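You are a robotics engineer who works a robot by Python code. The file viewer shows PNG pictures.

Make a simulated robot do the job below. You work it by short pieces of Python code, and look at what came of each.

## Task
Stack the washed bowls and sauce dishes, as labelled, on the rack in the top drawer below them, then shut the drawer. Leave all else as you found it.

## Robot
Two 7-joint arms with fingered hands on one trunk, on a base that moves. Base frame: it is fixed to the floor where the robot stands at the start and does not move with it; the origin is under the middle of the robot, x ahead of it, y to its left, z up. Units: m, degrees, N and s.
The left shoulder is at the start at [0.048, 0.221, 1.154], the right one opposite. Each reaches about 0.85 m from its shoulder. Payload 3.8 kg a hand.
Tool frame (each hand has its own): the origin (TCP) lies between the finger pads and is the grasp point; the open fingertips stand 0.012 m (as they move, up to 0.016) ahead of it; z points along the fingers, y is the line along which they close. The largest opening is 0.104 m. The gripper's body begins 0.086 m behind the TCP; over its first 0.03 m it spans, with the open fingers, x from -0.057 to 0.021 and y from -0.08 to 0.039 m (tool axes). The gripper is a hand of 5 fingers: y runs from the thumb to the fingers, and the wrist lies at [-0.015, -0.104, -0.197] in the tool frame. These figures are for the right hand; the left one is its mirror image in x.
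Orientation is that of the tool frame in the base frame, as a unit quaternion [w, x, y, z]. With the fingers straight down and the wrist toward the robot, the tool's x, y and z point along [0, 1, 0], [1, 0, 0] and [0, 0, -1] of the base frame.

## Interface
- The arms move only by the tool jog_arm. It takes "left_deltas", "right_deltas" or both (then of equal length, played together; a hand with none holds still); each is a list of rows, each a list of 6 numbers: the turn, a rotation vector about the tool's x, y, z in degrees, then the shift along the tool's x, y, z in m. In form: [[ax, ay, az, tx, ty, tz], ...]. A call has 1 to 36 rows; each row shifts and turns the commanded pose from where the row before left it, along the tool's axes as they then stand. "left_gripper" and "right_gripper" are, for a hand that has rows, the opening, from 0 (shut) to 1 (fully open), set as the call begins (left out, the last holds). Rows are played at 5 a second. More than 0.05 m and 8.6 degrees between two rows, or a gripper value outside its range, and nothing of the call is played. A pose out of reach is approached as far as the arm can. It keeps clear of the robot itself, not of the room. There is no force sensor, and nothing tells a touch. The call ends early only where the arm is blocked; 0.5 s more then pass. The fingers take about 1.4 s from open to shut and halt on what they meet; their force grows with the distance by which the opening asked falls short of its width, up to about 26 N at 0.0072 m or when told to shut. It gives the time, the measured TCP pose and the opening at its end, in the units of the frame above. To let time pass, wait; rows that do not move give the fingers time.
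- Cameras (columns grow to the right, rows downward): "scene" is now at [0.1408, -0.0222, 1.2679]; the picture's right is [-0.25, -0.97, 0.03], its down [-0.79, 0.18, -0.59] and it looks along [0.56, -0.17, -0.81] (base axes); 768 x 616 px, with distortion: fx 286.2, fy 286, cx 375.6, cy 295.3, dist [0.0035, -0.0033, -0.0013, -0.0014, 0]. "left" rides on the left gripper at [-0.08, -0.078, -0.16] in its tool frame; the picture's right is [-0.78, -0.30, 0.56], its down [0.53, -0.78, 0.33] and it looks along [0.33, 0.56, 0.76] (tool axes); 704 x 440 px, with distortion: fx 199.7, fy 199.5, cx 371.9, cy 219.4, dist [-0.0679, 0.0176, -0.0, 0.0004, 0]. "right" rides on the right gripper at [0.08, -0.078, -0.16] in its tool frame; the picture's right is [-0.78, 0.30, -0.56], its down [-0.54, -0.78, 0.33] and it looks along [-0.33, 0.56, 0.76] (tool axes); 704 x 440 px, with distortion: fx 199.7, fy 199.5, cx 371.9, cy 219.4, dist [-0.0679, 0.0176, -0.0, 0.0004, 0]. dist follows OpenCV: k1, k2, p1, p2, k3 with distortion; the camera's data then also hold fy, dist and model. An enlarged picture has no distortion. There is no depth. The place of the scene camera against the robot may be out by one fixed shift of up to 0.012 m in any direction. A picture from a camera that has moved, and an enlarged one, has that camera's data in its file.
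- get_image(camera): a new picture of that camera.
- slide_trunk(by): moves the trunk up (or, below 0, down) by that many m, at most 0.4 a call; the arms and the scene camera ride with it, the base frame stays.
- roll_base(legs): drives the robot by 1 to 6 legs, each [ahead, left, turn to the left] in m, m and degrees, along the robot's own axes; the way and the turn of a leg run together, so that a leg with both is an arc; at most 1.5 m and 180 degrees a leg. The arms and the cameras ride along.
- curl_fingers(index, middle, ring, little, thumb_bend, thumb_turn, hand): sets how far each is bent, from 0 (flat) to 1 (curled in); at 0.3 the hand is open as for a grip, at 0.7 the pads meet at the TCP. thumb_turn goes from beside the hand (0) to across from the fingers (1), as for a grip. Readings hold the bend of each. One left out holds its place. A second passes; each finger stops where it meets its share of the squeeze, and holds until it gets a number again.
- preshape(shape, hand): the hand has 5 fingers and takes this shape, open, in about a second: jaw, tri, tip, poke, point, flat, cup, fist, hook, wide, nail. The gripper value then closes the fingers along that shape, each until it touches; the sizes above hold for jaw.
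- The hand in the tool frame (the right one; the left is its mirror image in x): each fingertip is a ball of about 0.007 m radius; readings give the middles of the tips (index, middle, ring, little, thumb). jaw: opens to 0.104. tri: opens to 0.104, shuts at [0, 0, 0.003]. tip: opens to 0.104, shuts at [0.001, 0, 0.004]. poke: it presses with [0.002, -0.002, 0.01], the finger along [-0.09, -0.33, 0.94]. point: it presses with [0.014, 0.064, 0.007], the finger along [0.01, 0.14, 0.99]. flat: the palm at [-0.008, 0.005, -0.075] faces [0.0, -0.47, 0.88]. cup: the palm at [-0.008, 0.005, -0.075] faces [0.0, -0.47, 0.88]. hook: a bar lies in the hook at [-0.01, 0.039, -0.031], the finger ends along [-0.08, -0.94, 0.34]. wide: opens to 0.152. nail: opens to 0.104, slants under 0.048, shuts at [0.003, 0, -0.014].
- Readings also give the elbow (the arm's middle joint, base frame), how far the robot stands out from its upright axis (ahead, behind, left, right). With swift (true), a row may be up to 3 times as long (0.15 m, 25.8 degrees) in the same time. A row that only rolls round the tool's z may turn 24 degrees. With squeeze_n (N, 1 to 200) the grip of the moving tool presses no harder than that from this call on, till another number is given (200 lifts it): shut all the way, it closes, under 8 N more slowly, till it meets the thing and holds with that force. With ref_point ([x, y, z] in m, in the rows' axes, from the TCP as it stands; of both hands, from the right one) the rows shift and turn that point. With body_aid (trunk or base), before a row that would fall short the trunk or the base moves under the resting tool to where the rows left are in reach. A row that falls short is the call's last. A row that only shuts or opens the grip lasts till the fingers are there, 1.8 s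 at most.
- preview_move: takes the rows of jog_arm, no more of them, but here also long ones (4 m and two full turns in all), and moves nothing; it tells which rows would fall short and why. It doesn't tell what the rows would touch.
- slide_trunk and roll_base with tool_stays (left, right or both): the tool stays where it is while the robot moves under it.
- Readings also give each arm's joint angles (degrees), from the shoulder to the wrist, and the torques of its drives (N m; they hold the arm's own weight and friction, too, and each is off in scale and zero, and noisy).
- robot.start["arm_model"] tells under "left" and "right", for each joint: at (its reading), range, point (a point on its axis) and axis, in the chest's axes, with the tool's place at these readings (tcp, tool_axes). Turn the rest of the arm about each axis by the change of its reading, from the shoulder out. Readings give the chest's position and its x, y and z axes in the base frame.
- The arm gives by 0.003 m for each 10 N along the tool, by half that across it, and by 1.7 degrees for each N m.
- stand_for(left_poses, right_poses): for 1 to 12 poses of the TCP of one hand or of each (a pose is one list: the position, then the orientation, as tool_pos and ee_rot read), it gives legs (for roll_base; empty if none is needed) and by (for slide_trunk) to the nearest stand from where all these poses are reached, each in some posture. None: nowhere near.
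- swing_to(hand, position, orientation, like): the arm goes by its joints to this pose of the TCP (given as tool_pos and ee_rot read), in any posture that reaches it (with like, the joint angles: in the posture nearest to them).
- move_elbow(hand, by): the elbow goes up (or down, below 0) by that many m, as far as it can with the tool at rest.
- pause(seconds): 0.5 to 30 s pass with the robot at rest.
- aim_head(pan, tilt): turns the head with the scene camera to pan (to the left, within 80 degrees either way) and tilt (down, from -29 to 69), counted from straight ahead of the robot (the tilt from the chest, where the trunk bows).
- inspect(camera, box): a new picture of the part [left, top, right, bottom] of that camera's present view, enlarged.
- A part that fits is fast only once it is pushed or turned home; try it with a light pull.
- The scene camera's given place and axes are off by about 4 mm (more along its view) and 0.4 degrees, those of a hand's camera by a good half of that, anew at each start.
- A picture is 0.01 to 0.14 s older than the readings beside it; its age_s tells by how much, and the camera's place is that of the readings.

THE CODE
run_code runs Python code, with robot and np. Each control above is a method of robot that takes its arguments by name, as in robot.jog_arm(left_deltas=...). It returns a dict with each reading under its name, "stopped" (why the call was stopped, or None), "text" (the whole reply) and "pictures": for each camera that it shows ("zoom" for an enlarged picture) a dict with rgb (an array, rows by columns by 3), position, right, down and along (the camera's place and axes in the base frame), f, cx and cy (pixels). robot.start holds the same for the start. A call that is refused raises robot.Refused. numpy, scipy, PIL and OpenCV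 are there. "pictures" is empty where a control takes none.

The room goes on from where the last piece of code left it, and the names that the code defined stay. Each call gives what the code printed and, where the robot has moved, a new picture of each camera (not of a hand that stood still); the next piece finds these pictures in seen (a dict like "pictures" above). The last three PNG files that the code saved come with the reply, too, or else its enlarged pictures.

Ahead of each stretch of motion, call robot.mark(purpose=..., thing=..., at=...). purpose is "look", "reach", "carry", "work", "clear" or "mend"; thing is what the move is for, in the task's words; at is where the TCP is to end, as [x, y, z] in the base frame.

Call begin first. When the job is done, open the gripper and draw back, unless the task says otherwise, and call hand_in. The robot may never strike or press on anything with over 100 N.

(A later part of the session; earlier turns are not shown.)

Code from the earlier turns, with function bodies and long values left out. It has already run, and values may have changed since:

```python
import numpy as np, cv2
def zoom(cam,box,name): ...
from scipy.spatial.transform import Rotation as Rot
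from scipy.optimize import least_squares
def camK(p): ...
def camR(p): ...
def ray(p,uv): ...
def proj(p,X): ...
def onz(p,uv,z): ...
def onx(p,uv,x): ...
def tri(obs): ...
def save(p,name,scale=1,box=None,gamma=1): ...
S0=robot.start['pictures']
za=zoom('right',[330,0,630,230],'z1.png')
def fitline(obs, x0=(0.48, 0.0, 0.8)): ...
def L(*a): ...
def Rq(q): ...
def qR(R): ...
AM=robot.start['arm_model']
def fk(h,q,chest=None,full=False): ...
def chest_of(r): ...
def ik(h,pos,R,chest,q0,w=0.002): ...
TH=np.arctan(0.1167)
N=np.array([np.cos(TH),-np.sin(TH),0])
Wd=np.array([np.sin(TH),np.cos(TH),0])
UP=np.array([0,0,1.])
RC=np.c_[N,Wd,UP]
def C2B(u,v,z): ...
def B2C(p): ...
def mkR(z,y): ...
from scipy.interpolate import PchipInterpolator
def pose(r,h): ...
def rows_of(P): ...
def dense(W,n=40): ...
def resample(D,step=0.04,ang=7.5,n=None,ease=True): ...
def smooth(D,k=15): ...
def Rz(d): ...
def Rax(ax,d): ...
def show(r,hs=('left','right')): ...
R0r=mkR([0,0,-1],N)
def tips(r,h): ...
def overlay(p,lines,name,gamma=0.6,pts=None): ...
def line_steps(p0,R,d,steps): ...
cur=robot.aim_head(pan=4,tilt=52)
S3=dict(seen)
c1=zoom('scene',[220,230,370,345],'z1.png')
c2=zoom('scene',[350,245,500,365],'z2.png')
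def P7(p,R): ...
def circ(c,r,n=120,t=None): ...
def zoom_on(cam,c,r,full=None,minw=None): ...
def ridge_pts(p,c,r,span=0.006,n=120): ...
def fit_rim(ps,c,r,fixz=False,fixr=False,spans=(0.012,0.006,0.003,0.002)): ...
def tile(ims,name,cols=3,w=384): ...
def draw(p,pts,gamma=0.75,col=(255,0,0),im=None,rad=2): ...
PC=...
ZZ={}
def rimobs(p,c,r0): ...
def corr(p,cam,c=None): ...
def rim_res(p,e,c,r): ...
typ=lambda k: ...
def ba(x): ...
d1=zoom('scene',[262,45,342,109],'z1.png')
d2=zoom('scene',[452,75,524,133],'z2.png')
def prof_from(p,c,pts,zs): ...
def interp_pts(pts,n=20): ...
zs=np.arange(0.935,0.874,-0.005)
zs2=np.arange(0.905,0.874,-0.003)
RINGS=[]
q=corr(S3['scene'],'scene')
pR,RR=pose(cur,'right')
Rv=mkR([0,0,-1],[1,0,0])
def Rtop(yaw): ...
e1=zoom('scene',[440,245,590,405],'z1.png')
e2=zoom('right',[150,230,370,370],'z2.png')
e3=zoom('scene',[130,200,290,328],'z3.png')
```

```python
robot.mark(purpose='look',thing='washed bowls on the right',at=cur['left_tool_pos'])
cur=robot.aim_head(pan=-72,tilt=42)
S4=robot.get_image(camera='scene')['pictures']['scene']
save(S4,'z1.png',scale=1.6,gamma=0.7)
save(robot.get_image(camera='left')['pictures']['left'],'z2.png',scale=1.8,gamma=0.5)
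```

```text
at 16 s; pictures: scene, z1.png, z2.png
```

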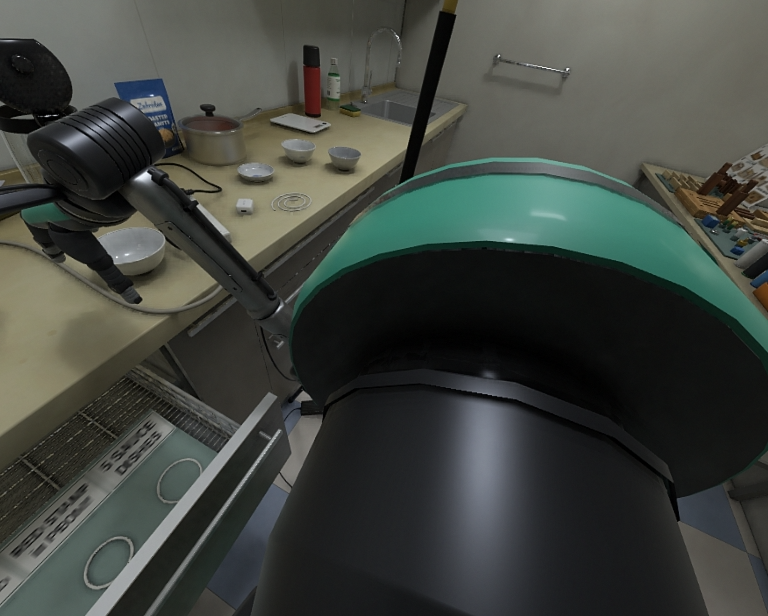

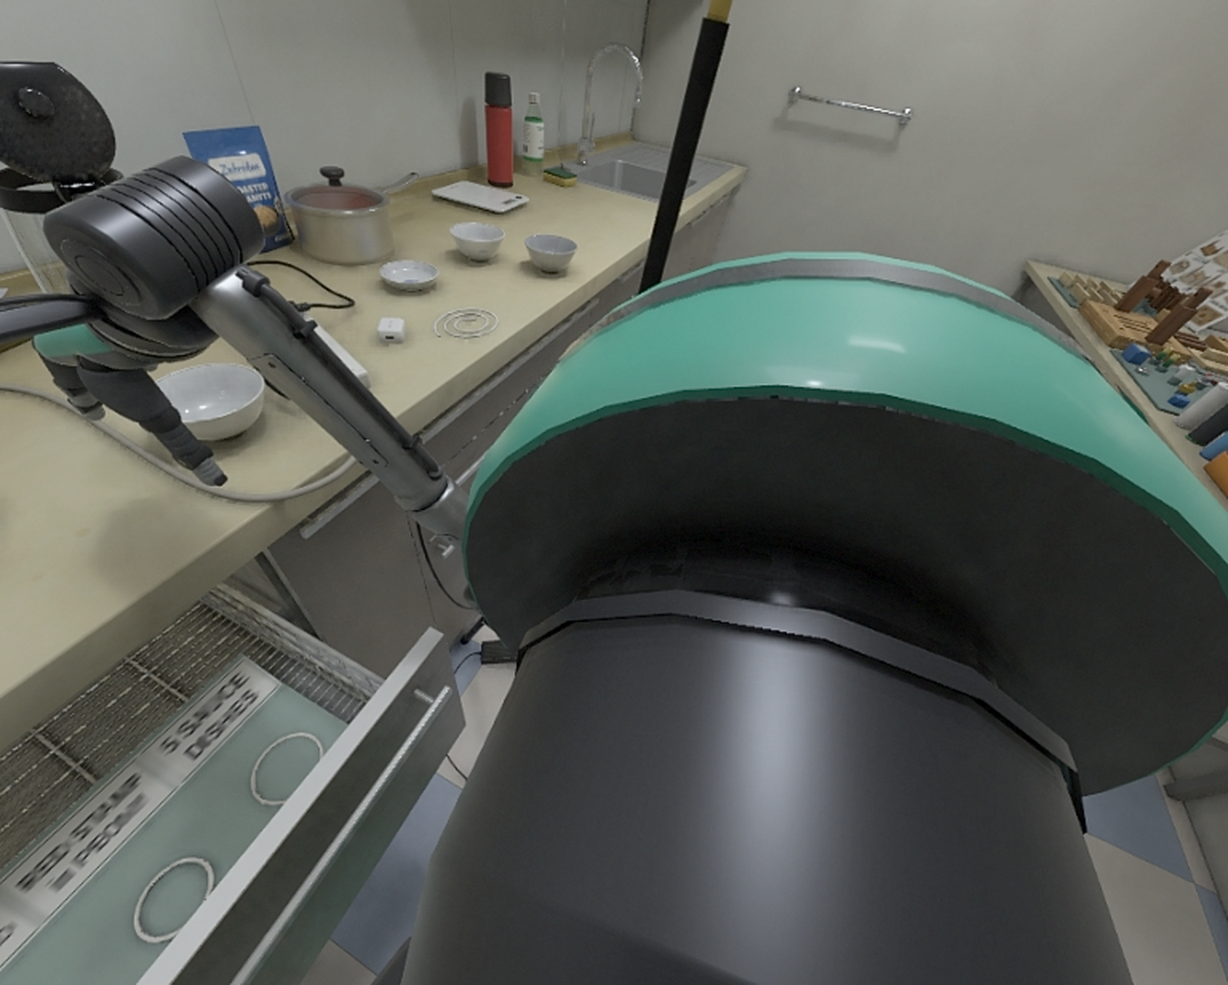

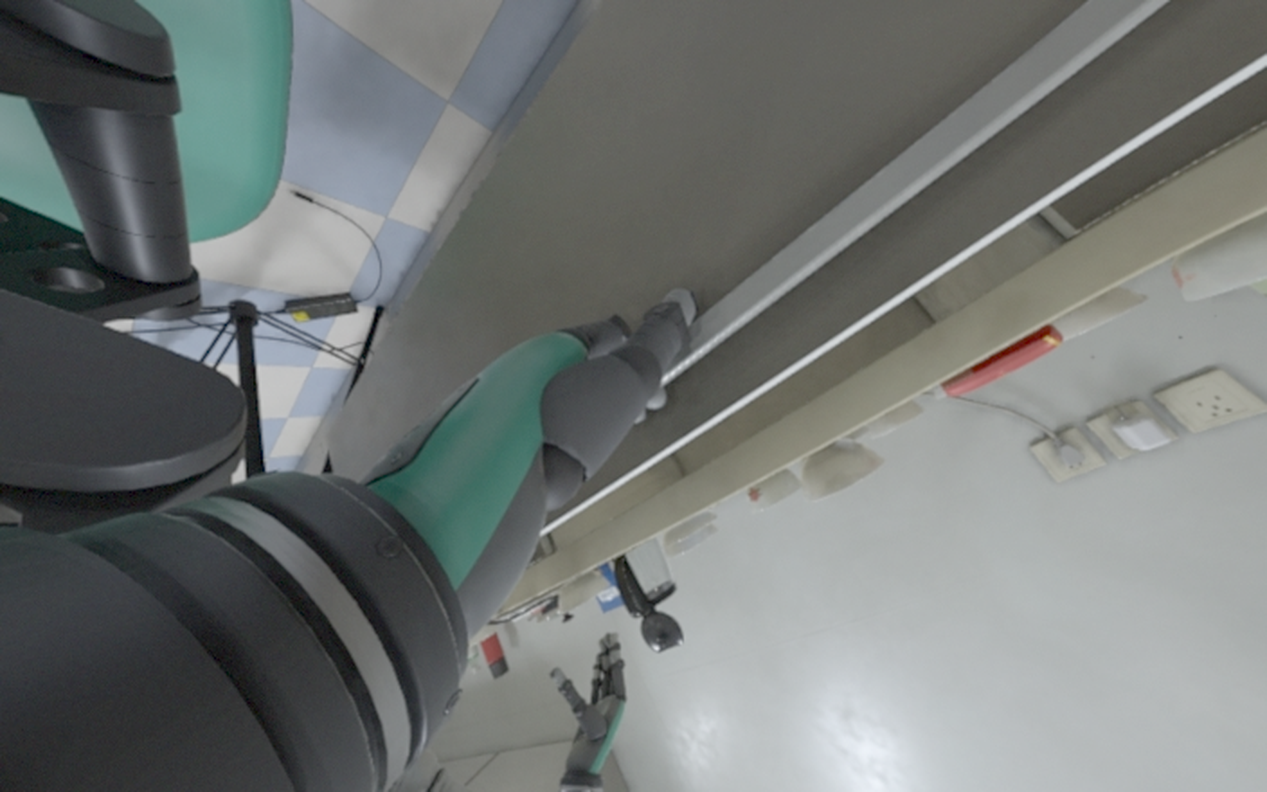

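```python
S4c=corr(S4,'scene')
PC['R']=onz(S4c,(345,152),0.935); PC['Q']=onz(S4c,(298,145),0.935); PC['P']=onz(S4c,(256,168),0.905)
ims=[]
for k in 'PQR':
    r0=0.0506 if k in 'DEFGP' else 0.0554
    p=corr(zoom_on('scene',PC[k],r0,S4,minw=80),'scene'); x,q,e=rimobs(p,PC[k],r0); PC[k]=x[:3]
    print(k,B2C(x[:3]),round(x[3],4),round(q,2)); ims.append(draw(p,circ(x[:3],x[3],24)))
tile(ims,'z1.png',cols=3,w=512)
for z in [0.72,0.78,0.85]: print('table',z,B2C(onz(S4c,[(642,164),(700,225),(766,305)],z)))
print('table leg',B2C(onz(S4c,[(730,492),(768,560)],0)))
print('sink end',B2C(onz(S4c,(467,104),0.878)))
s0=corr(S0['scene'],'scene'); s3=corr(S3['scene'],'scene')
print('tripod hub low',B2C(tri([(s0,(499,437)),(s3,(535,452)),(S3['left'],(135,174))])[0]))
print('tripod collar',tri([(s0,(612,399)),(s3,(652,494))]))
print('foot1',B2C(onz(s0,(467,378),0.01)),'foot',B2C(onz(s0,(508,530),0.01)))
for z in [1.0,1.3]: print('pole',B2C(onz(S4c,(406,180),z)))
# rack walls
def fit_uline(obs,x0):
    def res(q):
        P=C2B(0,q[0],q[1]);o=[]
        for p,uv in obs:
            v=ray(p,uv);n=np.cross(v,N);n/=np.linalg.norm(n);o.append(n@(np.array(p['position'])-P))
        return o
    s=least_squares(res,x0);return s.x,s.fun
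print('right top rail',fit_uline(L((corr(e1,'scene'),(347,60),(364,465)),(corr(e2,'right'),(452,175),(312,440))),[-0.18,0.77]))
print('right bottom',B2C(onz(corr(e1,'scene'),[(270,60),(270,440)],0.59)))
print('left bottom',B2C(onz(corr(e3,'scene'),[(600,120),(365,540)],0.59)))
for z in [0.72,0.74,0.76]: print('left top',B2C(onz(corr(e3,'scene'),[(413,95),(147,500)],z)))
f1=zoom('scene',[620,130,768,330],'z2.png'); save(f1,'z2.png',gamma=0.7)
f2=zoom('left',[40,140,240,270],'z3.png'); save(f2,'z3.png',gamma=0.6)
```

```text
P [ 0.7466 -0.7482  0.905 ] 0.0506 0.99
Q [ 0.7325 -0.9446  0.935 ] 0.0554 1.0
R [ 0.5852 -1.      0.935 ] 0.0554 1.0
table 0.72 [[-0.9106 -3.1059  0.72  ]
 [-0.9725 -2.0334  0.72  ]
 [-0.972  -1.3558  0.72  ]]
table 0.78 [[-0.8034 -2.7819  0.78  ]
 [-0.8586 -1.8243  0.78  ]
 [-0.8582 -1.2193  0.78  ]]
table 0.85 [[-0.6783 -2.4038  0.85  ]
 [-0.7258 -1.5803  0.85  ]
 [-0.7254 -1.06    0.85  ]]
table leg [[-1.3654 -1.0681 -0.    ]
 [-1.4188 -0.8415  0.    ]]
sink end [ 0.5046 -2.8118  0.878 ]
tripod hub low [ 0.2779 -0.5317  0.0864]
tripod collar (array([0.1342, 0.1164, 1.4132]), [0.0086, 0.0086])
foot1 [ 0.5406 -0.5221  0.01  ] foot [ 0.0038 -0.4936  0.01  ]
pole [ 0.2873 -0.7711  1.    ]
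pole [ 0.0764 -0.0322  1.3   ]
right top rail (array([-0.1908,  0.7357]), array([ 0.0004, -0.0004,  0.0006, -0.0006]))
right bottom [[ 0.6918 -0.1925  0.59  ]
 [ 0.3921 -0.192   0.59  ]]
left bottom [[0.7038 0.5225 0.59  ]
 [0.3865 0.5255 0.59  ]]
left top [[0.5922 0.5315 0.72  ]
 [0.3382 0.5332 0.72  ]]
left top [[0.5752 0.5123 0.74  ]
 [0.3307 0.514  0.74  ]]
left top [[0.5582 0.4932 0.76  ]
 [0.3231 0.4947 0.76  ]]
at 16 s; pictures: z1.png, z2.png, z3.png
```

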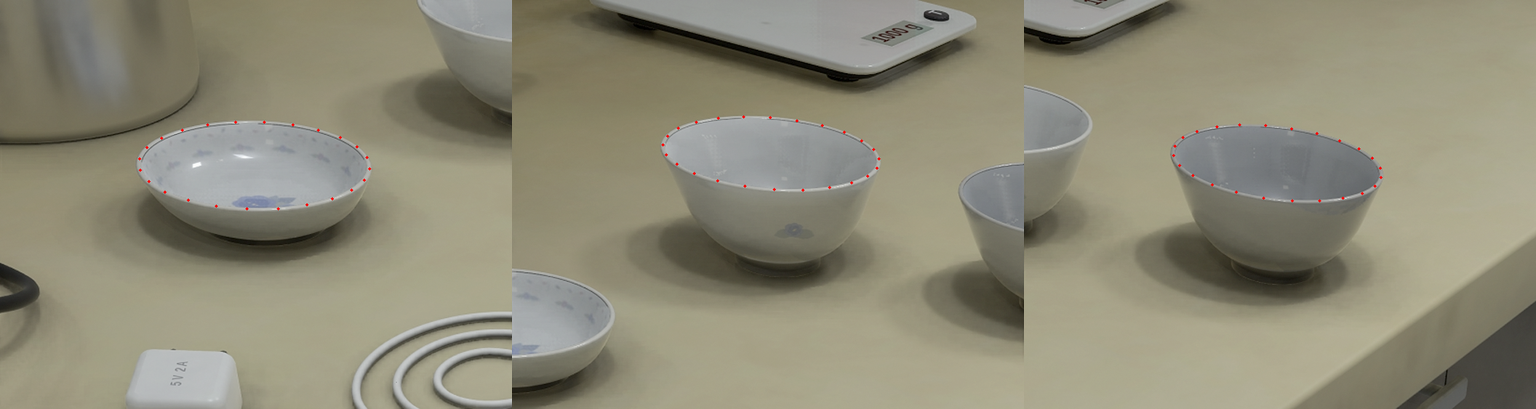

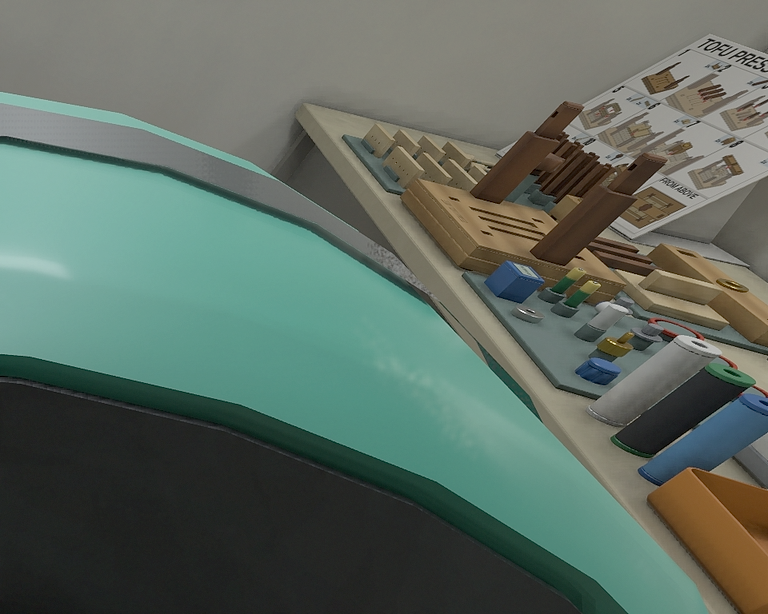

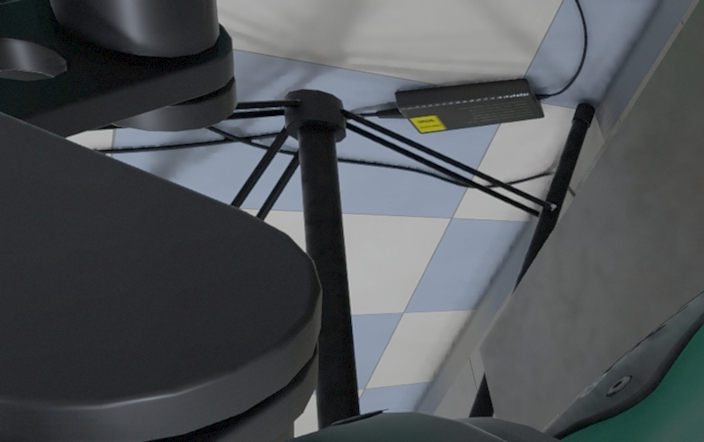

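```python
def fit_vline(obs,x0):
    def res(q):
        o=[]
        for p,uv in obs:
            v=ray(p,uv);n=np.cross(v,UP);n/=np.linalg.norm(n);o.append(n@(np.array(p['position'])-C2B(q[0],q[1],0)))
        return o
    s=least_squares(res,x0);return s.x,s.fun
print('pole',fit_vline([(s0,(499,437)),(s0,(612,399)),(s0,(760,347)),(s3,(535,452)),(s3,(600,455)),(S4c,(406,180)),(S4c,(447,14)),(f2,(316,110)),(f2,(340,400))],[0.25,-0.6]))
FACE=0.275-0.015   # outer face u after a last small pull
def boxd(X,lo,hi):
    d=np.maximum(np.maximum(np.array(lo)-X,X-np.array(hi)),0); out=np.linalg.norm(d,axis=1)
    ins=np.minimum(X-np.array(lo),np.array(hi)-X).min(1)
    return np.where(out>0,out,-np.maximum(ins,0))
def seg(a,b,r,n=8): return np.c_[np.linspace(a,b,n),np.full(n,r)]
def hand_spheres(h,op=0.112):
    e=(op-0.104)/2; Sx=[]
    for x,dz in [(0.006,0),(-0.011,0),(-0.028,-0.003),(-0.044,-0.02)]:
        Sx+=[seg([x,0.035,-0.075],[x,0.062+e*0.5,-0.042+dz*0.5],0.010,4),seg([x,0.062+e*0.5,-0.042+dz*0.5],[x,0.065+e*0.8,-0.018+dz],0.009,3),seg([x,0.065+e*0.8,-0.018+dz],[x,0.059+e,0.003+dz],0.008,3)]
    Sx+=[seg([0,-0.04,-0.09],[0,-0.052-e*0.5,-0.05],0.017,4),seg([0,-0.052-e*0.5,-0.05],[0,-0.058-e*0.8,-0.02],0.011,4),seg([0,-0.058-e*0.8,-0.02],[0,-0.06-e,0.002],0.008,3)]
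    for x in(-0.04,-0.018,0.004): Sx.append(seg([x,0.024,-0.092],[x,-0.04,-0.12],0.018,5))
    Sx.append(seg([-0.015,-0.104,-0.197],[-0.015,-0.055,-0.132],0.034,5))
    Sx.append(np.array([[0.083,-0.083,-0.166,0.024]])); Sx.append(seg([0.083,-0.083,-0.17],[0.01,-0.09,-0.18],0.01,4))
    Sx=np.concatenate(Sx)
    if h=='left': Sx[:,0]*=-1
    return Sx
def arm_spheres(h,q,chest):
    p,R,P=fk(h,q,chest,True)
    sh,el,wr=P[1],P[3],P[5]; a7=(P[6]-wr)/np.linalg.norm(P[6]-wr); a5=(wr-P[4])/np.linalg.norm(wr-P[4])
    ax=np.cross(a5,a7); ax=ax/np.linalg.norm(ax) if np.linalg.norm(ax)>1e-3 else R[:,0]
    return np.concatenate([seg(sh,el,0.045,8),np.r_[el,0.06][None],seg(P[4],wr,0.026,12),seg(el,P[4],0.038,4),seg(wr-ax*0.02,wr+ax*0.02,0.034,3)])
def world_boxes():
    return {'face':([FACE,-0.229,0.57],[FACE+0.017,0.556,0.833]),'bar':([FACE-0.026,-0.2,0.792],[FACE-0.018,0.53,0.806]),
      'counter':([0.496,-3,0.836],[1.12,1.05,0.878]),'railR':([FACE,-0.194,0.59],[0.75,-0.188,0.739]),'railL':([FACE,0.521,0.59],[0.75,0.527,0.739])}
def clear_of(Sp,extra=None):
    X=Sp[:,:3]@RC; out={}
    for n,(lo,hi) in world_boxes().items(): out[n]=round(float((boxd(X,lo,hi)-Sp[:,3]).min()),3)
    for n,(c,r,top) in (extra or {}).items():
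        dr=np.linalg.norm(X[:,:2]-c,axis=1)-r; dz=X[:,2]-top
        d=np.where((dr>0)&(dz>0),np.hypot(dr,dz),np.maximum(dr,dz)); out[n]=round(float((d-Sp[:,3]).min()),3)
    return out
def hand_world(h,p,R,op=0.112):
    Sx=hand_spheres(h,op); return np.c_[Sx[:,:3]@R.T+p,Sx[:,3]]
def Rgrip(h,yaw,roll=8):
    sg=1 if h=='right' else -1
    return Rz(yaw)@R0r@Rot.from_rotvec([0,np.radians(sg*roll),0]).as_matrix()
print(Rgrip('right',0)@np.array([-1,0,0]),Rgrip('left',0)@np.array([1,0,0]))
RV=[0.4254,0.2958,0.1663,0.0369,-0.0929]
for h,sg in [('right',1)]:
  for ring,z in [(3,0.645),(4,0.615)]:
    for yaw in [30,40,50,60]:
      for back in [0,4]:
        R=Rax(Wd,back)@Rgrip(h,sg*yaw); c=C2B(FACE+0.1465,RV[ring],z); p=c+R[:,0]*0.006*sg
        ex={'nl':(np.array([FACE+0.1465,RV[ring]+0.1296]),0.057,0.69),'nr':(np.array([FACE+0.1465,RV[ring]-0.1296]),0.057,0.69)}
        print(ring,yaw,back,clear_of(hand_world(h,p,R),ex))
```

```text
pole (array([ 0.2945, -0.7157]), array([-0.0292,  0.0096,  0.0262, -0.028 , -0.005 ,  0.0221,  0.0346,
       -0.0261, -0.0041]))
[-0.1148 -0.9836 -0.1392] [ 0.1148  0.9836 -0.1392]
3 30 0 {'face': 0.001, 'bar': 0.038, 'counter': 0.096, 'railR': 0.137, 'railL': 0.433, 'nl': 0.035, 'nr': 0.038}
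3 30 4 {'face': 0.014, 'bar': 0.052, 'counter': 0.095, 'railR': 0.139, 'railL': 0.433, 'nl': 0.035, 'nr': 0.037}
3 40 0 {'face': 0.0, 'bar': 0.037, 'counter': 0.093, 'railR': 0.129, 'railL': 0.424, 'nl': 0.024, 'nr': 0.029}
3 40 4 {'face': 0.013, 'bar': 0.051, 'counter': 0.086, 'railR': 0.131, 'railL': 0.424, 'nl': 0.024, 'nr': 0.028}
3 50 0 {'face': 0.002, 'bar': 0.039, 'counter': 0.085, 'railR': 0.123, 'railL': 0.417, 'nl': 0.014, 'nr': 0.02}
3 50 4 {'face': 0.015, 'bar': 0.053, 'counter': 0.075, 'railR': 0.124, 'railL': 0.417, 'nl': 0.015, 'nr': 0.019}
3 60 0 {'face': 0.008, 'bar': 0.045, 'counter': 0.072, 'railR': 0.119, 'railL': 0.411, 'nl': 0.005, 'nr': 0.013}
3 60 4 {'face': 0.02, 'bar': 0.058, 'counter': 0.06, 'railR': 0.12, 'railL': 0.411, 'nl': 0.005, 'nr': 0.012}
4 30 0 {'face': 0.001, 'bar': 0.036, 'counter': 0.119, 'railR': 0.008, 'railL': 0.563, 'nl': 0.035, 'nr': 0.019}
4 30 4 {'face': 0.014, 'bar': 0.049, 'counter': 0.109, 'railR': 0.009, 'railL': 0.563, 'nl': 0.035, 'nr': 0.019}
4 40 0 {'face': 0.0, 'bar': 0.035, 'counter': 0.109, 'railR': 0.002, 'railL': 0.554, 'nl': 0.024, 'nr': 0.02}
4 40 4 {'face': 0.013, 'bar': 0.048, 'counter': 0.098, 'railR': 0.003, 'railL': 0.554, 'nl': 0.024, 'nr': 0.02}
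4 50 0 {'face': 0.002, 'bar': 0.037, 'counter': 0.096, 'railR': -0.001, 'railL': 0.547, 'nl': 0.014, 'nr': 0.02}
4 50 4 {'face': 0.015, 'bar': 0.05, 'counter': 0.083, 'railR': -0.001, 'railL': 0.547, 'nl': 0.015, 'nr': 0.019}
4 60 0 {'face': 0.008, 'bar': 0.043, 'counter': 0.079, 'railR': -0.003, 'railL': 0.541, 'nl': 0.005, 'nr': 0.012}
4 60 4 {'face': 0.02, 'bar': 0.055, 'counter': 0.066, 'railR': -0.003, 'railL': 0.541, 'nl': 0.005, 'nr': 0.011}
at 16 s; pictures: none, as the robot has not moved
```

```python
def base_of(r): return np.array(r['robot x, y, heading'],float)
def chest_at(u,v,hd,r=None):
    r=r or cur; b=base_of(r); cp,cR=chest_of(r)
    Rb=Rz(b[2]); lp=Rb.T@(cp-[b[0],b[1],0]); lR=Rb.T@cR
    Rn=Rz(hd-np.degrees(TH)); return Rn@lp+C2B(u,v,0),Rn@lR
def swivel_family(h,p,R,ch,q0,n=13):
    out=[];rg=np.array(AM[h]['range'])
    q,e1,e2=ik(h,p,R,ch,q0)
    if e1>0.002: return [],e1
    _,_,P=fk(h,q,ch,True); sh,el,wr=P[1],P[3],P[5]; ax=(wr-sh)/np.linalg.norm(wr-sh)
    dn=-UP-ax*(-UP@ax);dn/=np.linalg.norm(dn); sd=np.cross(dn,ax)*(1 if h=='left' else -1)
    c=sh+ax*((el-sh)@ax); rad=np.linalg.norm(el-c)
    if (sd@(ch[1][:,1]))*(1 if h=='left' else -1)<0 and False: sd=-sd
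    sd=np.cross(ax,dn)*(1 if h=='left' else -1)
    a0=np.degrees(np.arctan2((el-c)@sd,(el-c)@dn))
    res={}
    for seq in ([a for a in range(-30,151,15) if a>=a0],[a for a in range(150,-31,-15) if a<a0]):
        qq=q.copy()
        for a in seq:
            tgt=c+rad*(dn*np.cos(np.radians(a))+sd*np.sin(np.radians(a)))
            def f(x):
                pp,Rt,PP=fk(h,x,ch,True); return np.r_[(pp-p)*10,Rot.from_matrix(Rt.T@R).as_rotvec(),(PP[3]-tgt)*0.5]
            s=least_squares(f,np.clip(qq,rg[:,0]+1.1,rg[:,1]-1.1),bounds=(rg[:,0]+1,rg[:,1]-1)); qq=s.x
            res[a]=(qq.copy(),np.linalg.norm(s.fun[6:])*2)
    return sorted(res.items()),e1
def place_pose(h,ring,z,yaw=45,roll=11,back=2.5,ru=None):
    sg=1 if h=='right' else -1
    R=Rax(Wd,back)@Rgrip(h,sg*yaw,roll); c=C2B(ru or FACE+0.1465,RV[ring],z); return c+R[:,0]*0.006*sg,R
QR=cur['right_joint angles']
def report(h,p,R,ch,q0=QR):
    fam,e=swivel_family(h,p,R,ch,q0)
    if not fam: print('  out of reach',e);return
    for a,(q,er) in fam:
        if a%30==0:
            c=clear_of(arm_spheres(h,q,ch)); print('  ',a,np.round(q),round(er,3),'elbow',B2C(fk(h,q,ch,True)[2][3]).round(2),'face',min(c['face'],c['bar']),'ctr',c['counter'])
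ch=chest_at(0.03,0.17,0)
for h,ring,z in [('right',0,0.645),('right',3,0.65),('right',4,0.625),('left',1,0.645),('left',4,0.615)]:
    print(h,ring); report(h,*place_pose(h,ring,z),ch)
```

```text
right 0
   -30 [ 20. -22. -42.  60.   5. -49.   1.] 0.047 elbow [0.15 0.08 0.9 ] face -0.006 ctr 0.075
   0 [ 24. -19. -48.  60.   9. -48.   7.] 0.0 elbow [0.17 0.07 0.9 ] face -0.005 ctr 0.073
   30 [ 38. -11. -70.  60.  22. -44.  25.] 0.0 elbow [0.23 0.03 0.91] face 0.001 ctr 0.07
   60 [ 53.  -8. -93.  60.  35. -37.  44.] 0.0 elbow [0.28 0.02 0.95] face 0.044 ctr 0.069
   90 [  69.  -12. -116.   60.   44.  -28.   64.] 0.0 elbow [0.32 0.04 1.01] face 0.045 ctr 0.07
   120 [  82.  -22. -138.   60.   48.  -18.   89.] 0.0 elbow [0.32 0.08 1.06] face 0.049 ctr 0.074
   150 [  82.  -22. -138.   60.   48.  -18.   90.] 0.066 elbow [0.32 0.08 1.06] face 0.049 ctr 0.075
right 3
   -30 [  0. -22.  20. 104.  19. -86. -66.] 0.015 elbow [0.07 0.05 0.88] face -0.013 ctr 0.081
   0 [ -4.  -1.   4. 104.  35. -78. -48.] 0.0 elbow [ 0.05 -0.04  0.86] face -0.019 ctr 0.087
   30 [ -2.  24. -13. 104.  49. -63. -31.] 0.0 elbow [ 0.06 -0.16  0.88] face -0.012 ctr 0.083
   60 [ 10.  46. -38. 104.  59. -45. -14.] 0.0 elbow [ 0.11 -0.24  0.94] face 0.012 ctr 0.078
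   90 [ 46.  59. -84. 104.  64. -25.   4.] 0.0 elbow [ 0.19 -0.28  1.02] face 0.048 ctr 0.073
   120 [  87.   50. -134.  104.   25.   -7.   65.] 0.0 elbow [ 0.27 -0.26  1.1 ] face 0.045 ctr 0.07
   150 [  95.   44. -146.  104.  -31.   -7.  128.] 0.076 elbow [ 0.3  -0.24  1.12] face 0.062 ctr 0.085
right 4
   -30 [ 18. -20.  50.  92.  14. -97. -88.] 0.0 elbow [0.15 0.03 0.88] face -0.025 ctr 0.075
   0 [  4.  -2.  27.  92.  37. -88. -69.] 0.0 elbow [ 0.08 -0.05  0.86] face -0.032 ctr 0.08
   30 [ -3.  19.   9.  92.  57. -73. -55.] 0.0 elbow [ 0.05 -0.15  0.88] face -0.029 ctr 0.085
   60 [ -3.  42. -12.  92.  75. -54. -46.] 0.0 elbow [ 0.07 -0.24  0.93] face -0.012 ctr 0.088
   90 [ 15.  62. -46.  92.  95. -34. -44.] 0.0 elbow [ 0.12 -0.3   1.  ] face 0.017 ctr 0.089
   120 [  68.   67. -114.   92.  138.  -15.  -65.] 0.0 elbow [ 0.19 -0.3   1.07] face 0.047 ctr 0.082
   150 [  82.   63. -132.   92.  163.  -12.  -85.] 0.073 elbow [ 0.22 -0.3   1.09] face 0.052 ctr 0.075
left 1
   -30 [ -0. -22.  18. 103.  19. -84. -64.] 0.012 elbow [0.07 0.29 0.88] face -0.016 ctr 0.082
   0 [ -4.  -0.   1. 103.  34. -75. -46.] 0.0 elbow [0.05 0.39 0.86] face -0.022 ctr 0.088
   30 [ -1.  24. -17. 103.  48. -61. -28.] 0.0 elbow [0.06 0.51 0.88] face -0.015 ctr 0.083
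   60 [ 14.  45. -43. 103.  57. -43. -11.] 0.0 elbow [0.12 0.59 0.94] face 0.009 ctr 0.077
   90 [ 50.  56. -88. 103.  60. -24.  10.] 0.0 elbow [0.2  0.62 1.01] face 0.047 ctr 0.072
   120 [  86.   46. -135.  103.   14.   -8.   77.] 0.0 elbow [0.28 0.59 1.09] face 0.047 ctr 0.072
   150 [  94.   40. -146.  103.  -30.   -9.  130.] 0.075 elbow [0.31 0.57 1.11] face 0.062 ctr 0.086
left 4
   -30 [ 29. -22. -52.  46.  12. -39.   9.] 0.056 elbow [0.19 0.26 0.92] face -0.011 ctr 0.077
   0 [ 29. -22. -52.  46.  12. -39.   9.] 0.009 elbow [0.19 0.26 0.92] face -0.01 ctr 0.077
   30 [ 39. -17. -72.  46.  24. -36.  23.] 0.0 elbow [0.22 0.28 0.93] face 0.0 ctr 0.074
   60 [ 51. -16. -95.  46.  38. -31.  40.] 0.0 elbow [0.26 0.29 0.95] face 0.033 ctr 0.072
   90 [  63.  -20. -119.   46.   51.  -23.   57.] 0.0 elbow [0.29 0.27 0.99] face 0.044 ctr 0.071
   120 [  67.  -22. -128.   46.   54.  -20.   64.] 0.031 elbow [0.29 0.26 1.01] face 0.045 ctr 0.072
   150 [  67.  -22. -128.   46.   54.  -20.   64.] 0.077 elbow [0.29 0.26 1.01] face 0.045 ctr 0.072
at 16 s; pictures: none, as the robot has not moved
```

```python
p0,Rm=pose(cur,'left')
offs=[(-0.005,0),(-0.011,0),(-0.015,0),(-0.014,-0.008),(-0.014,-0.022),(-0.016,-0.034),(-0.035,-0.037),(-0.056,-0.035),(-0.066,-0.028)]
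P=[(p0,Rm)]+[(p0+N*a+UP*b,Rm) for a,b in offs]
pv=robot.preview_move(left_deltas=rows_of(P)); print(pv['text'])
assert 'fall short' not in pv['text']
robot.mark(purpose='work',thing='top drawer',at=[float(x) for x in P[3][0]])
cur=robot.jog_arm(left_deltas=rows_of(P[:4]))
robot.mark(purpose='clear',thing='top drawer handle',at=[float(x) for x in P[-1][0]])
cur=robot.jog_arm(left_deltas=rows_of(P[3:]))
show(cur,['left'])
cur=robot.aim_head(pan=8,tilt=54)
z1=zoom('scene',[130,290,350,466],'z1.png'); save(z1,'z1.png',gamma=0.7)
```

```text
every row is in reach
left fingertips at the last pose, as now bent (base frame): [[0.227, 0.233, 0.778], [0.229, 0.214, 0.776], [0.219, 0.198, 0.78], [0.199, 0.182, 0.784], [0.217, 0.277, 0.755]]
t 19.0 stopped None base [0.0015, -0.0038, -0.2] chest [0.0084, 0.0002, 1.1588] [0.9911, 0.0, -0.1331] trunk [-0.232, 0.225]
left uvz [0.2025 0.2501 0.8133] [-0.518, 0.361, -0.445, 0.635] open 0.0399 q [-23.1, 76.2, -65.1, 130.7, -91.6, -70.0, -56.0] tq [-0.54, 5.52, 0.15, 4.18, -0.92, -0.72, -0.02] elbow [0.0126, 0.4978, 1.0636]
at 21 s; pictures: scene, left, z1.png
```

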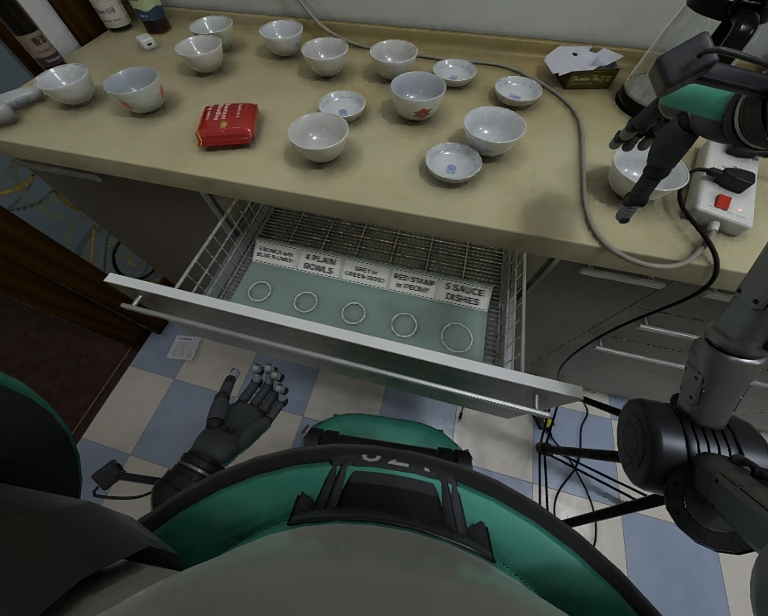

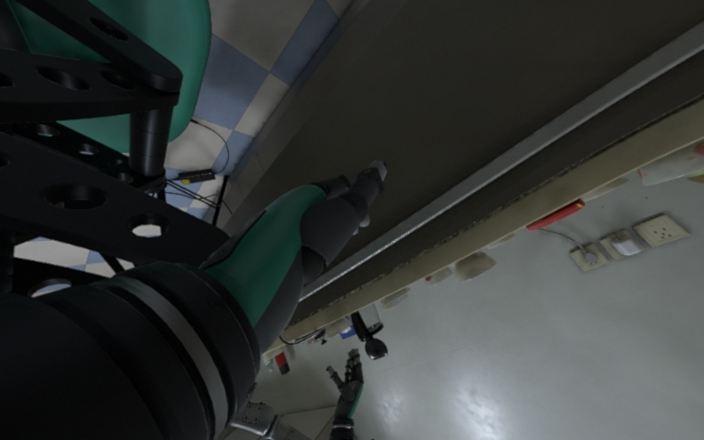

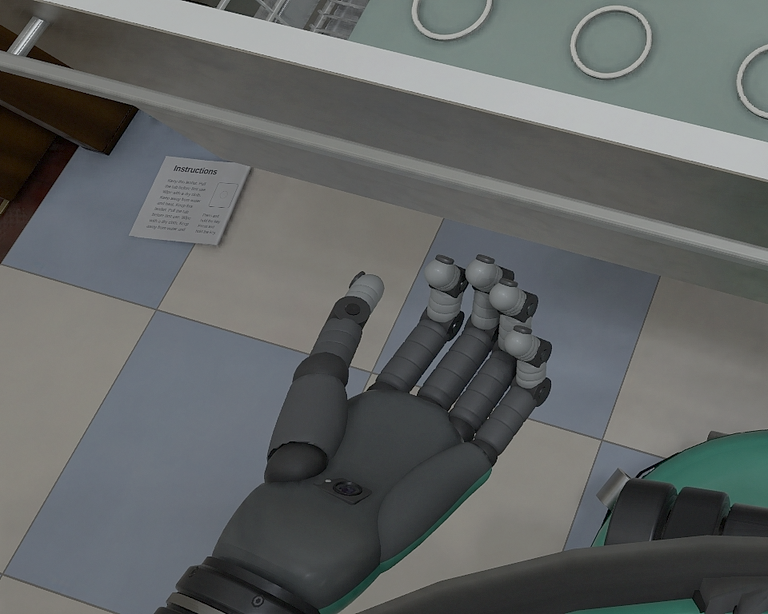

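```python
def look(cam='scene'): return robot.get_image(camera=cam)['pictures'][cam]
def meas(c,r0,cam='scene',full=None,fixr=False,minw=None):
    p=corr(zoom_on(cam,c,r0,full,minw=minw),cam); x,q,e=rimobs(p,c,r0); return x,q,p
def rings_now(ru,which=range(5)):
    f=look()
    for i in which:
        c=C2B(ru,RV[i],0.601);r0=0.035 if i==4 else 0.0283
        p=corr(zoom_on('scene',c,r0,f),'scene'); x,qq=fit_rim([p],c,r0,fixz=True,spans=(0.008,0.004,0.002)); print('ring',i+1,B2C(x[:3]),round(x[3],4),round(qq,2))
rings_now(0.4065)
robot.mark(purpose='reach',thing='plain bowl',at=[float(x) for x in np.array(cur['left_tool_pos'])+[0,0,0.12]])
cur=robot.slide_trunk(by=0.12); show(cur); print(cur['stands out'])
rings_now(0.4065)
```

```text
ring 1 [0.4081 0.4252 0.601 ] 0.0283 0.72
ring 2 [0.4079 0.2957 0.601 ] 0.0283 0.81
ring 3 [0.4077 0.1662 0.601 ] 0.0282 0.72
ring 4 [0.4077 0.0367 0.601 ] 0.0303 0.78
ring 5 [ 0.407  -0.0926  0.601 ] 0.0357 0.68
t 22.9 stopped None base [0.0014, -0.0038, -0.2] chest [-0.021, -0.0018, 1.2796] [0.9995, 0.0, -0.0307] trunk [-0.352, 0.105]
left uvz [0.2013 0.25   0.9324] [-0.518, 0.36, -0.445, 0.636] open 0.0399 q [-28.6, 74.8, -59.6, 129.9, -88.1, -65.3, -56.5] tq [-0.39, 6.39, 0.97, 4.65, -0.75, -0.73, -0.07] elbow [-0.0201, 0.4966, 1.1847]
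right uvz [ 0.5087 -0.1991  1.1206] [0.054, 0.745, 0.663, 0.046] open 0.1038 q [25.9, 19.6, -1.0, 126.3, 13.5, -104.4, 16.0] tq [11.15, 2.44, 3.58, 4.82, -0.14, 0.63, -0.02] elbow [0.1586, -0.3166, 1.0399]
[0.555, 0.32, 0.568, 0.382]
ring 1 [0.4089 0.4246 0.601 ] 0.0282 0.74
ring 2 [0.4085 0.2951 0.601 ] 0.0282 0.82
ring 3 [0.4083 0.166  0.601 ] 0.0281 0.76
ring 4 [0.4088 0.0369 0.601 ] 0.0302 0.72
ring 5 [ 0.4078 -0.0921  0.601 ] 0.0357 0.79
at 23 s; pictures: scene, right, left, 185_zoom.png, 186_zoom.png, 187_zoom.png
```

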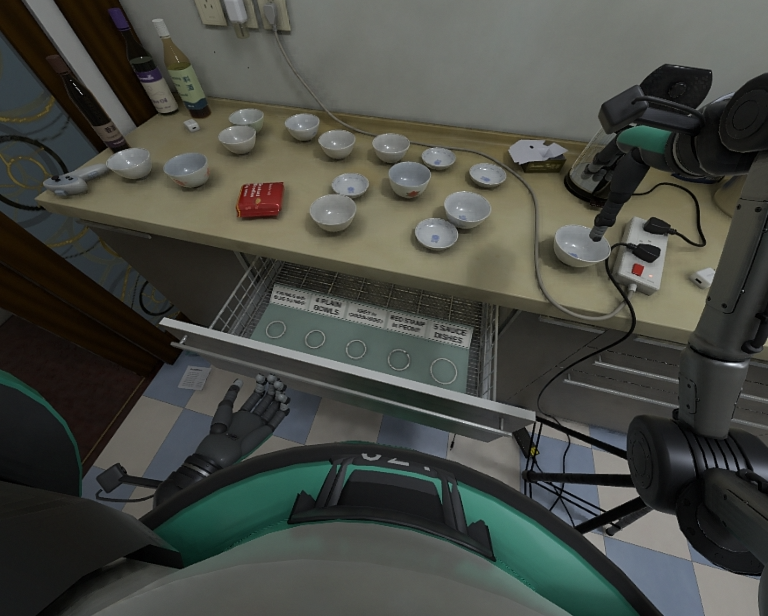

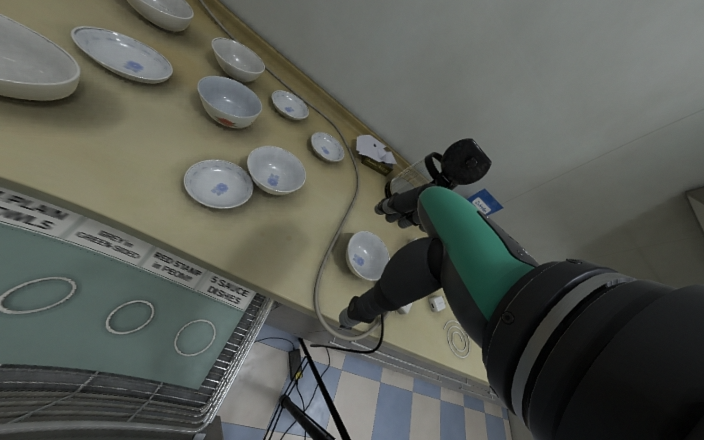

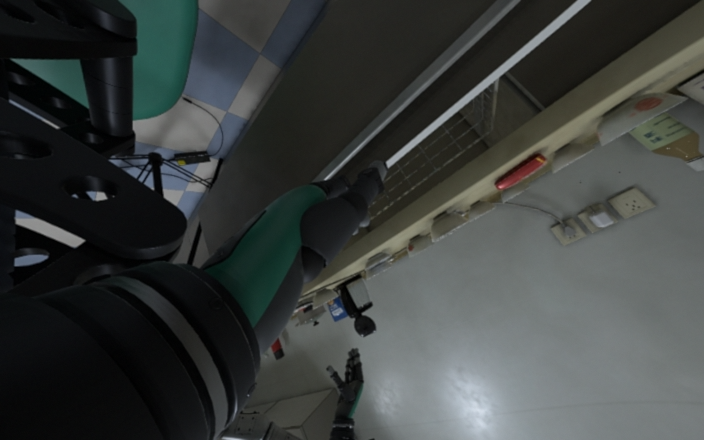

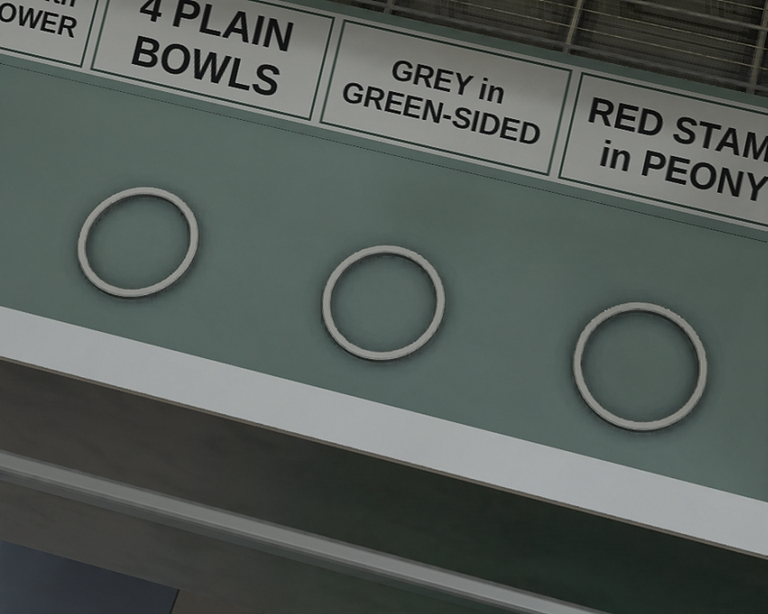

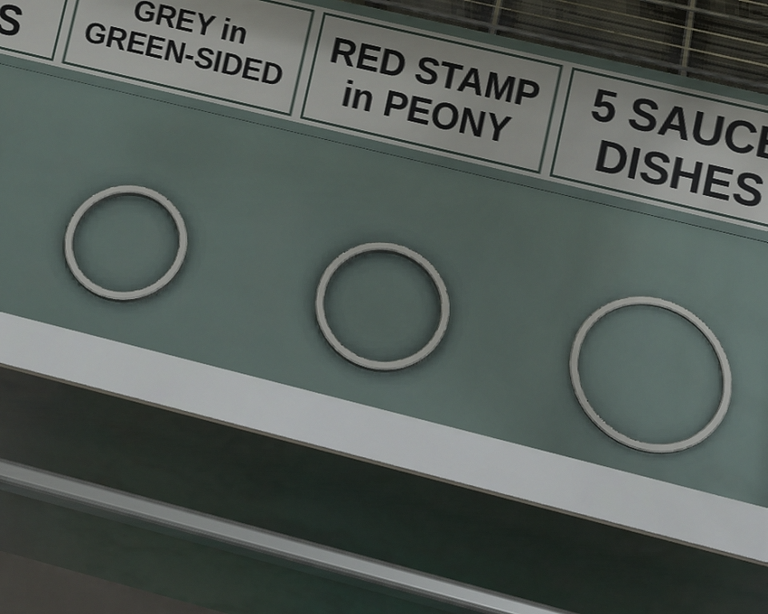

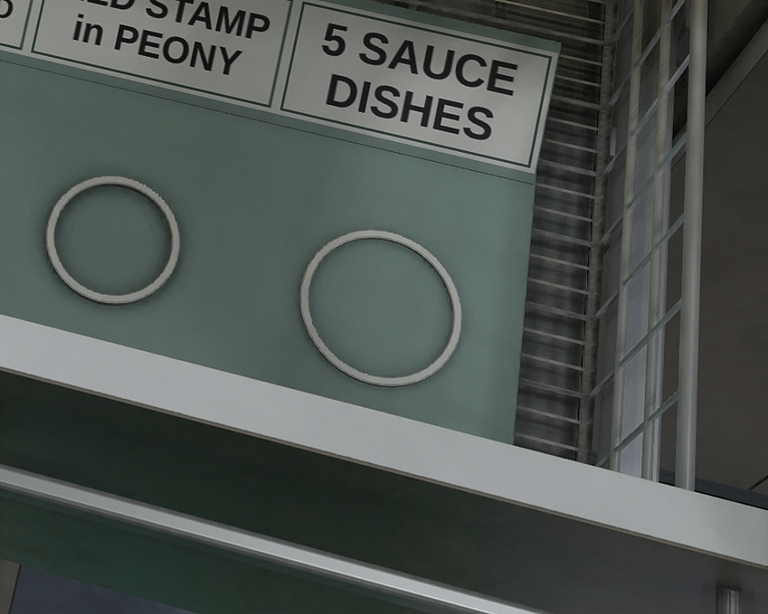

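```python
S5=dict(seen); RU=0.408; FACE=0.2615
g1=zoom('left',[0,0,440,290],'z1.png'); save(g1,'z1.png',gamma=0.45,scale=1.6)
g2=zoom('right',[0,270,300,440],'z2.png'); save(g2,'z2.png',gamma=0.6,scale=1.5)
def ony(p,uv,y):
    v=ray(p,uv); o=np.array(p['position']); return o+v*((y-o[1])/v[:,1])[:,None]
print(S5['left']['position'])
for y in [0.10,0.14]: print(ony(S5['left'],[(137,40),(130,10),(187,228),(170,255),(150,200),(60,130)],y))
print(ony(S5['left'],[(133,140)],-0.15))
print(B2C(onz(corr(S5['right'],'right'),[(20,422),(180,428)],0.736)),B2C(onz(corr(S5['right'],'right'),[(20,366),(190,388)],0.596)))
```

```text
[0.0728 0.3372 0.95  ]
[[0.1207 0.1    0.4843]
 [0.1233 0.1    0.4051]
 [0.1253 0.1    0.8145]
 [0.1082 0.1    0.8424]
 [0.1019 0.1    0.7787]
 [0.0584 0.1    0.7016]]
[[0.1126 0.14   0.5628]
 [0.1148 0.14   0.497 ]
 [0.1165 0.14   0.8374]
 [0.1022 0.14   0.8605]
 [0.097  0.14   0.8076]
 [0.0608 0.14   0.7435]]
Traceback (most recent call last):
  File "code36", line 9, in <module>
    print(ony(S5['left'],[(133,140)],-0.15))
          ~~~^^^^^^^^^^^^^^^^^^^^^^^^^^^^^^
  File "code36", line 6, in ony
    v=ray(p,uv); o=np.array(p['position']); return o+v*((y-o[1])/v[:,1])[:,None]
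                                                                 ~^^^^^
IndexError: too many indices for array: array is 1-dimensional, but 2 were indexed
at 23 s; pictures: z1.png, z2.png
```

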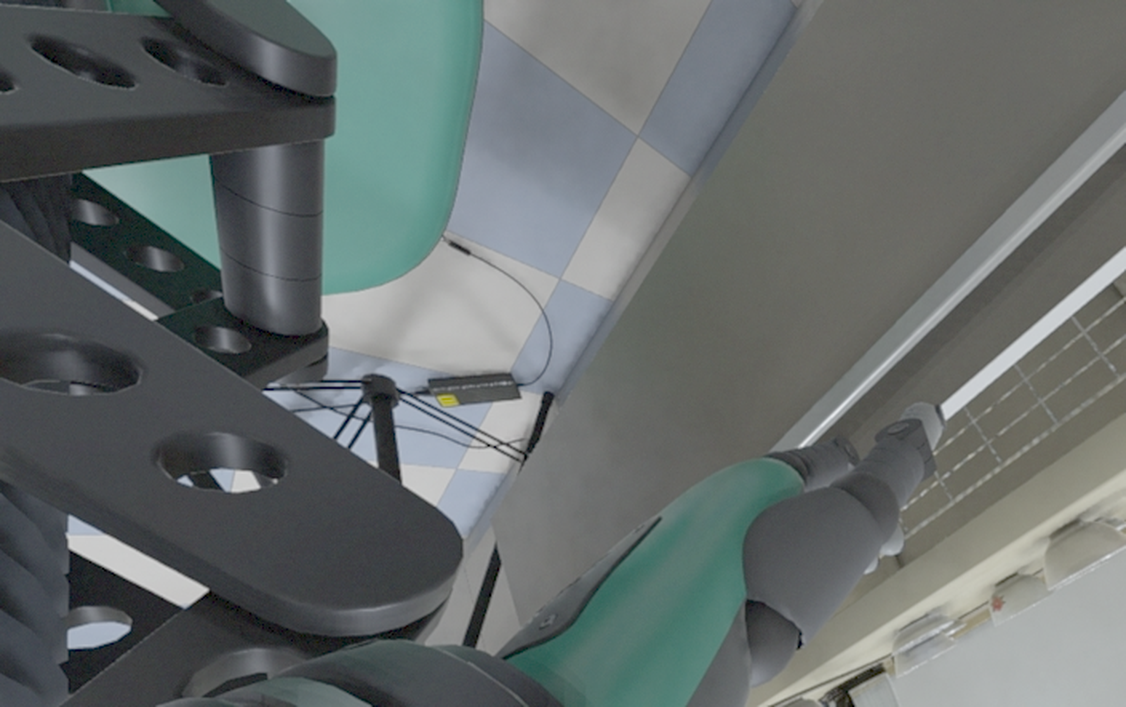

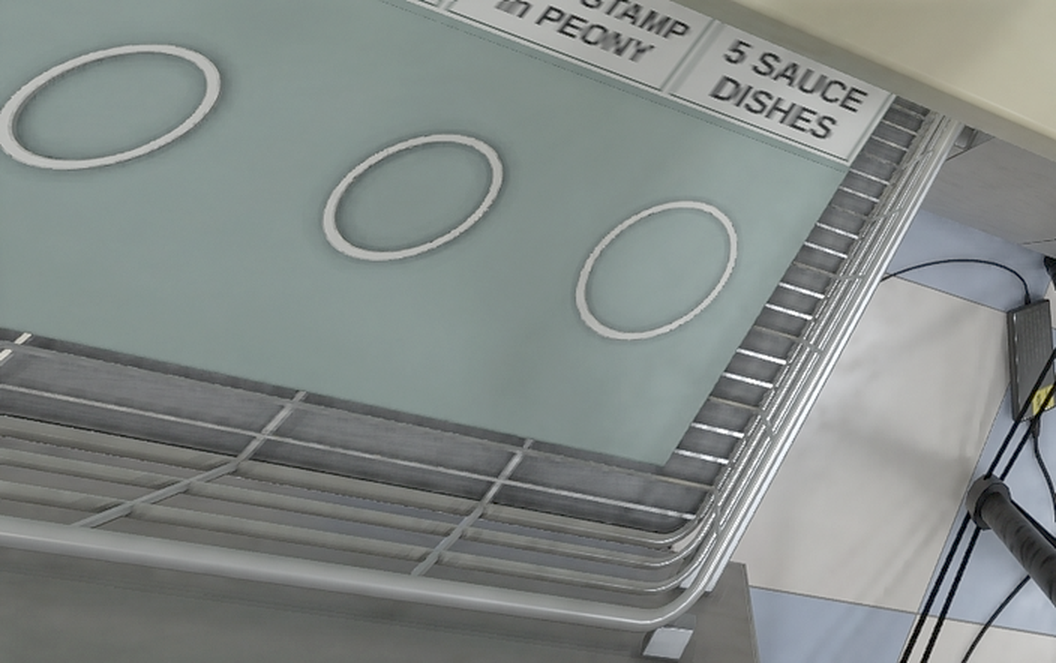

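```python
print(B2C(onz(corr(g2,'right'),[(10,357),(400,408)],0.736)))
def world_boxes():
    return {'face':([FACE,-0.229,0.57],[FACE+0.017,0.556,0.833]),'bar':([FACE-0.026,-0.2,0.792],[FACE-0.018,0.53,0.806]),
      'counter':([0.496,-3,0.836],[1.12,1.05,0.878]),'railR':([FACE,-0.194,0.59],[0.75,-0.188,0.739]),'railL':([FACE,0.521,0.59],[0.75,0.527,0.739]),
      'railF':([FACE,-0.19,0.59],[FACE+0.035,0.525,0.739])}
def shoulder(h,ch): return ch[0]+ch[1]@np.array(AM[h]['point'][1])
def wrist(h,p,R): return p+R@np.array([-0.015 if h=='right' else 0.015,-0.104,-0.197])
for q4 in [2,20,40,144]:
    q=[0,10,0,q4,0,0,0];P=fk('right',q,None,True)[2];print(q4,np.linalg.norm(P[5]-P[1]))
def pick_pose(h,k,yaw,roll=11,depth=None):
    sg=1 if h=='right' else -1
    R=Rgrip(h,yaw,roll); d=depth if depth is not None else 0.004
    return PC[k]-[0,0,d]+R[:,0]*0.006*sg,R
def best_yaw(h,k,ch):
    d=B2C(PC[k]-shoulder(h,ch)); return np.degrees(np.arctan2(d[1],d[0]))+(24 if h=='right' else -24)
for u,v in [(0.07,0.10),(0.07,0.17),(0.07,0.24)]:
    ch=chest_at(u,v,0); print('stand',u,v)
    for h in ['left','right']:
        sh=shoulder(h,ch)
        print(' ',h,B2C(sh),{k:round(float(np.linalg.norm(wrist(h,*pick_pose(h,k,best_yaw(h,k,ch)))-sh)),3) for k in 'ABCDEOM'},[round(float(np.linalg.norm(wrist(h,*place_pose(h,i,0.615 if i==4 else 0.645,ru=RU))-sh)),3) for i in range(5)])
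```

```text
[[ 0.2941  0.0184  0.736 ]
 [ 0.2948 -0.1603  0.736 ]]
2 0.6208825438417522
20 0.6208434037619218
40 0.6029438174008044
144 0.2502692961574663
stand 0.07 0.1
Traceback (most recent call last):
  File "code37", line 21, in <module>
    print(' ',h,B2C(sh),{k:round(float(np.linalg.norm(wrist(h,*pick_pose(h,k,best_yaw(h,k,ch)))-sh)),3) for k in 'ABCDEOM'},[round(float(np.linalg.norm(wrist(h,*place_pose(h,i,0.615 if i==4 else 0.645,ru=RU))-sh)),3) for i in range(5)])
                                                               ~~~~~~~~~^^^^^^^^^^^^^^^^^^^^^^
  File "code37", line 14, in pick_pose
    return PC[k]-[0,0,d]+R[:,0]*0.006*sg,R
           ~~~~~^~~~~~~~
TypeError: unsupported operand type(s) for -: 'list' and 'list'
at 23 s; pictures: none, as the robot has not moved
```

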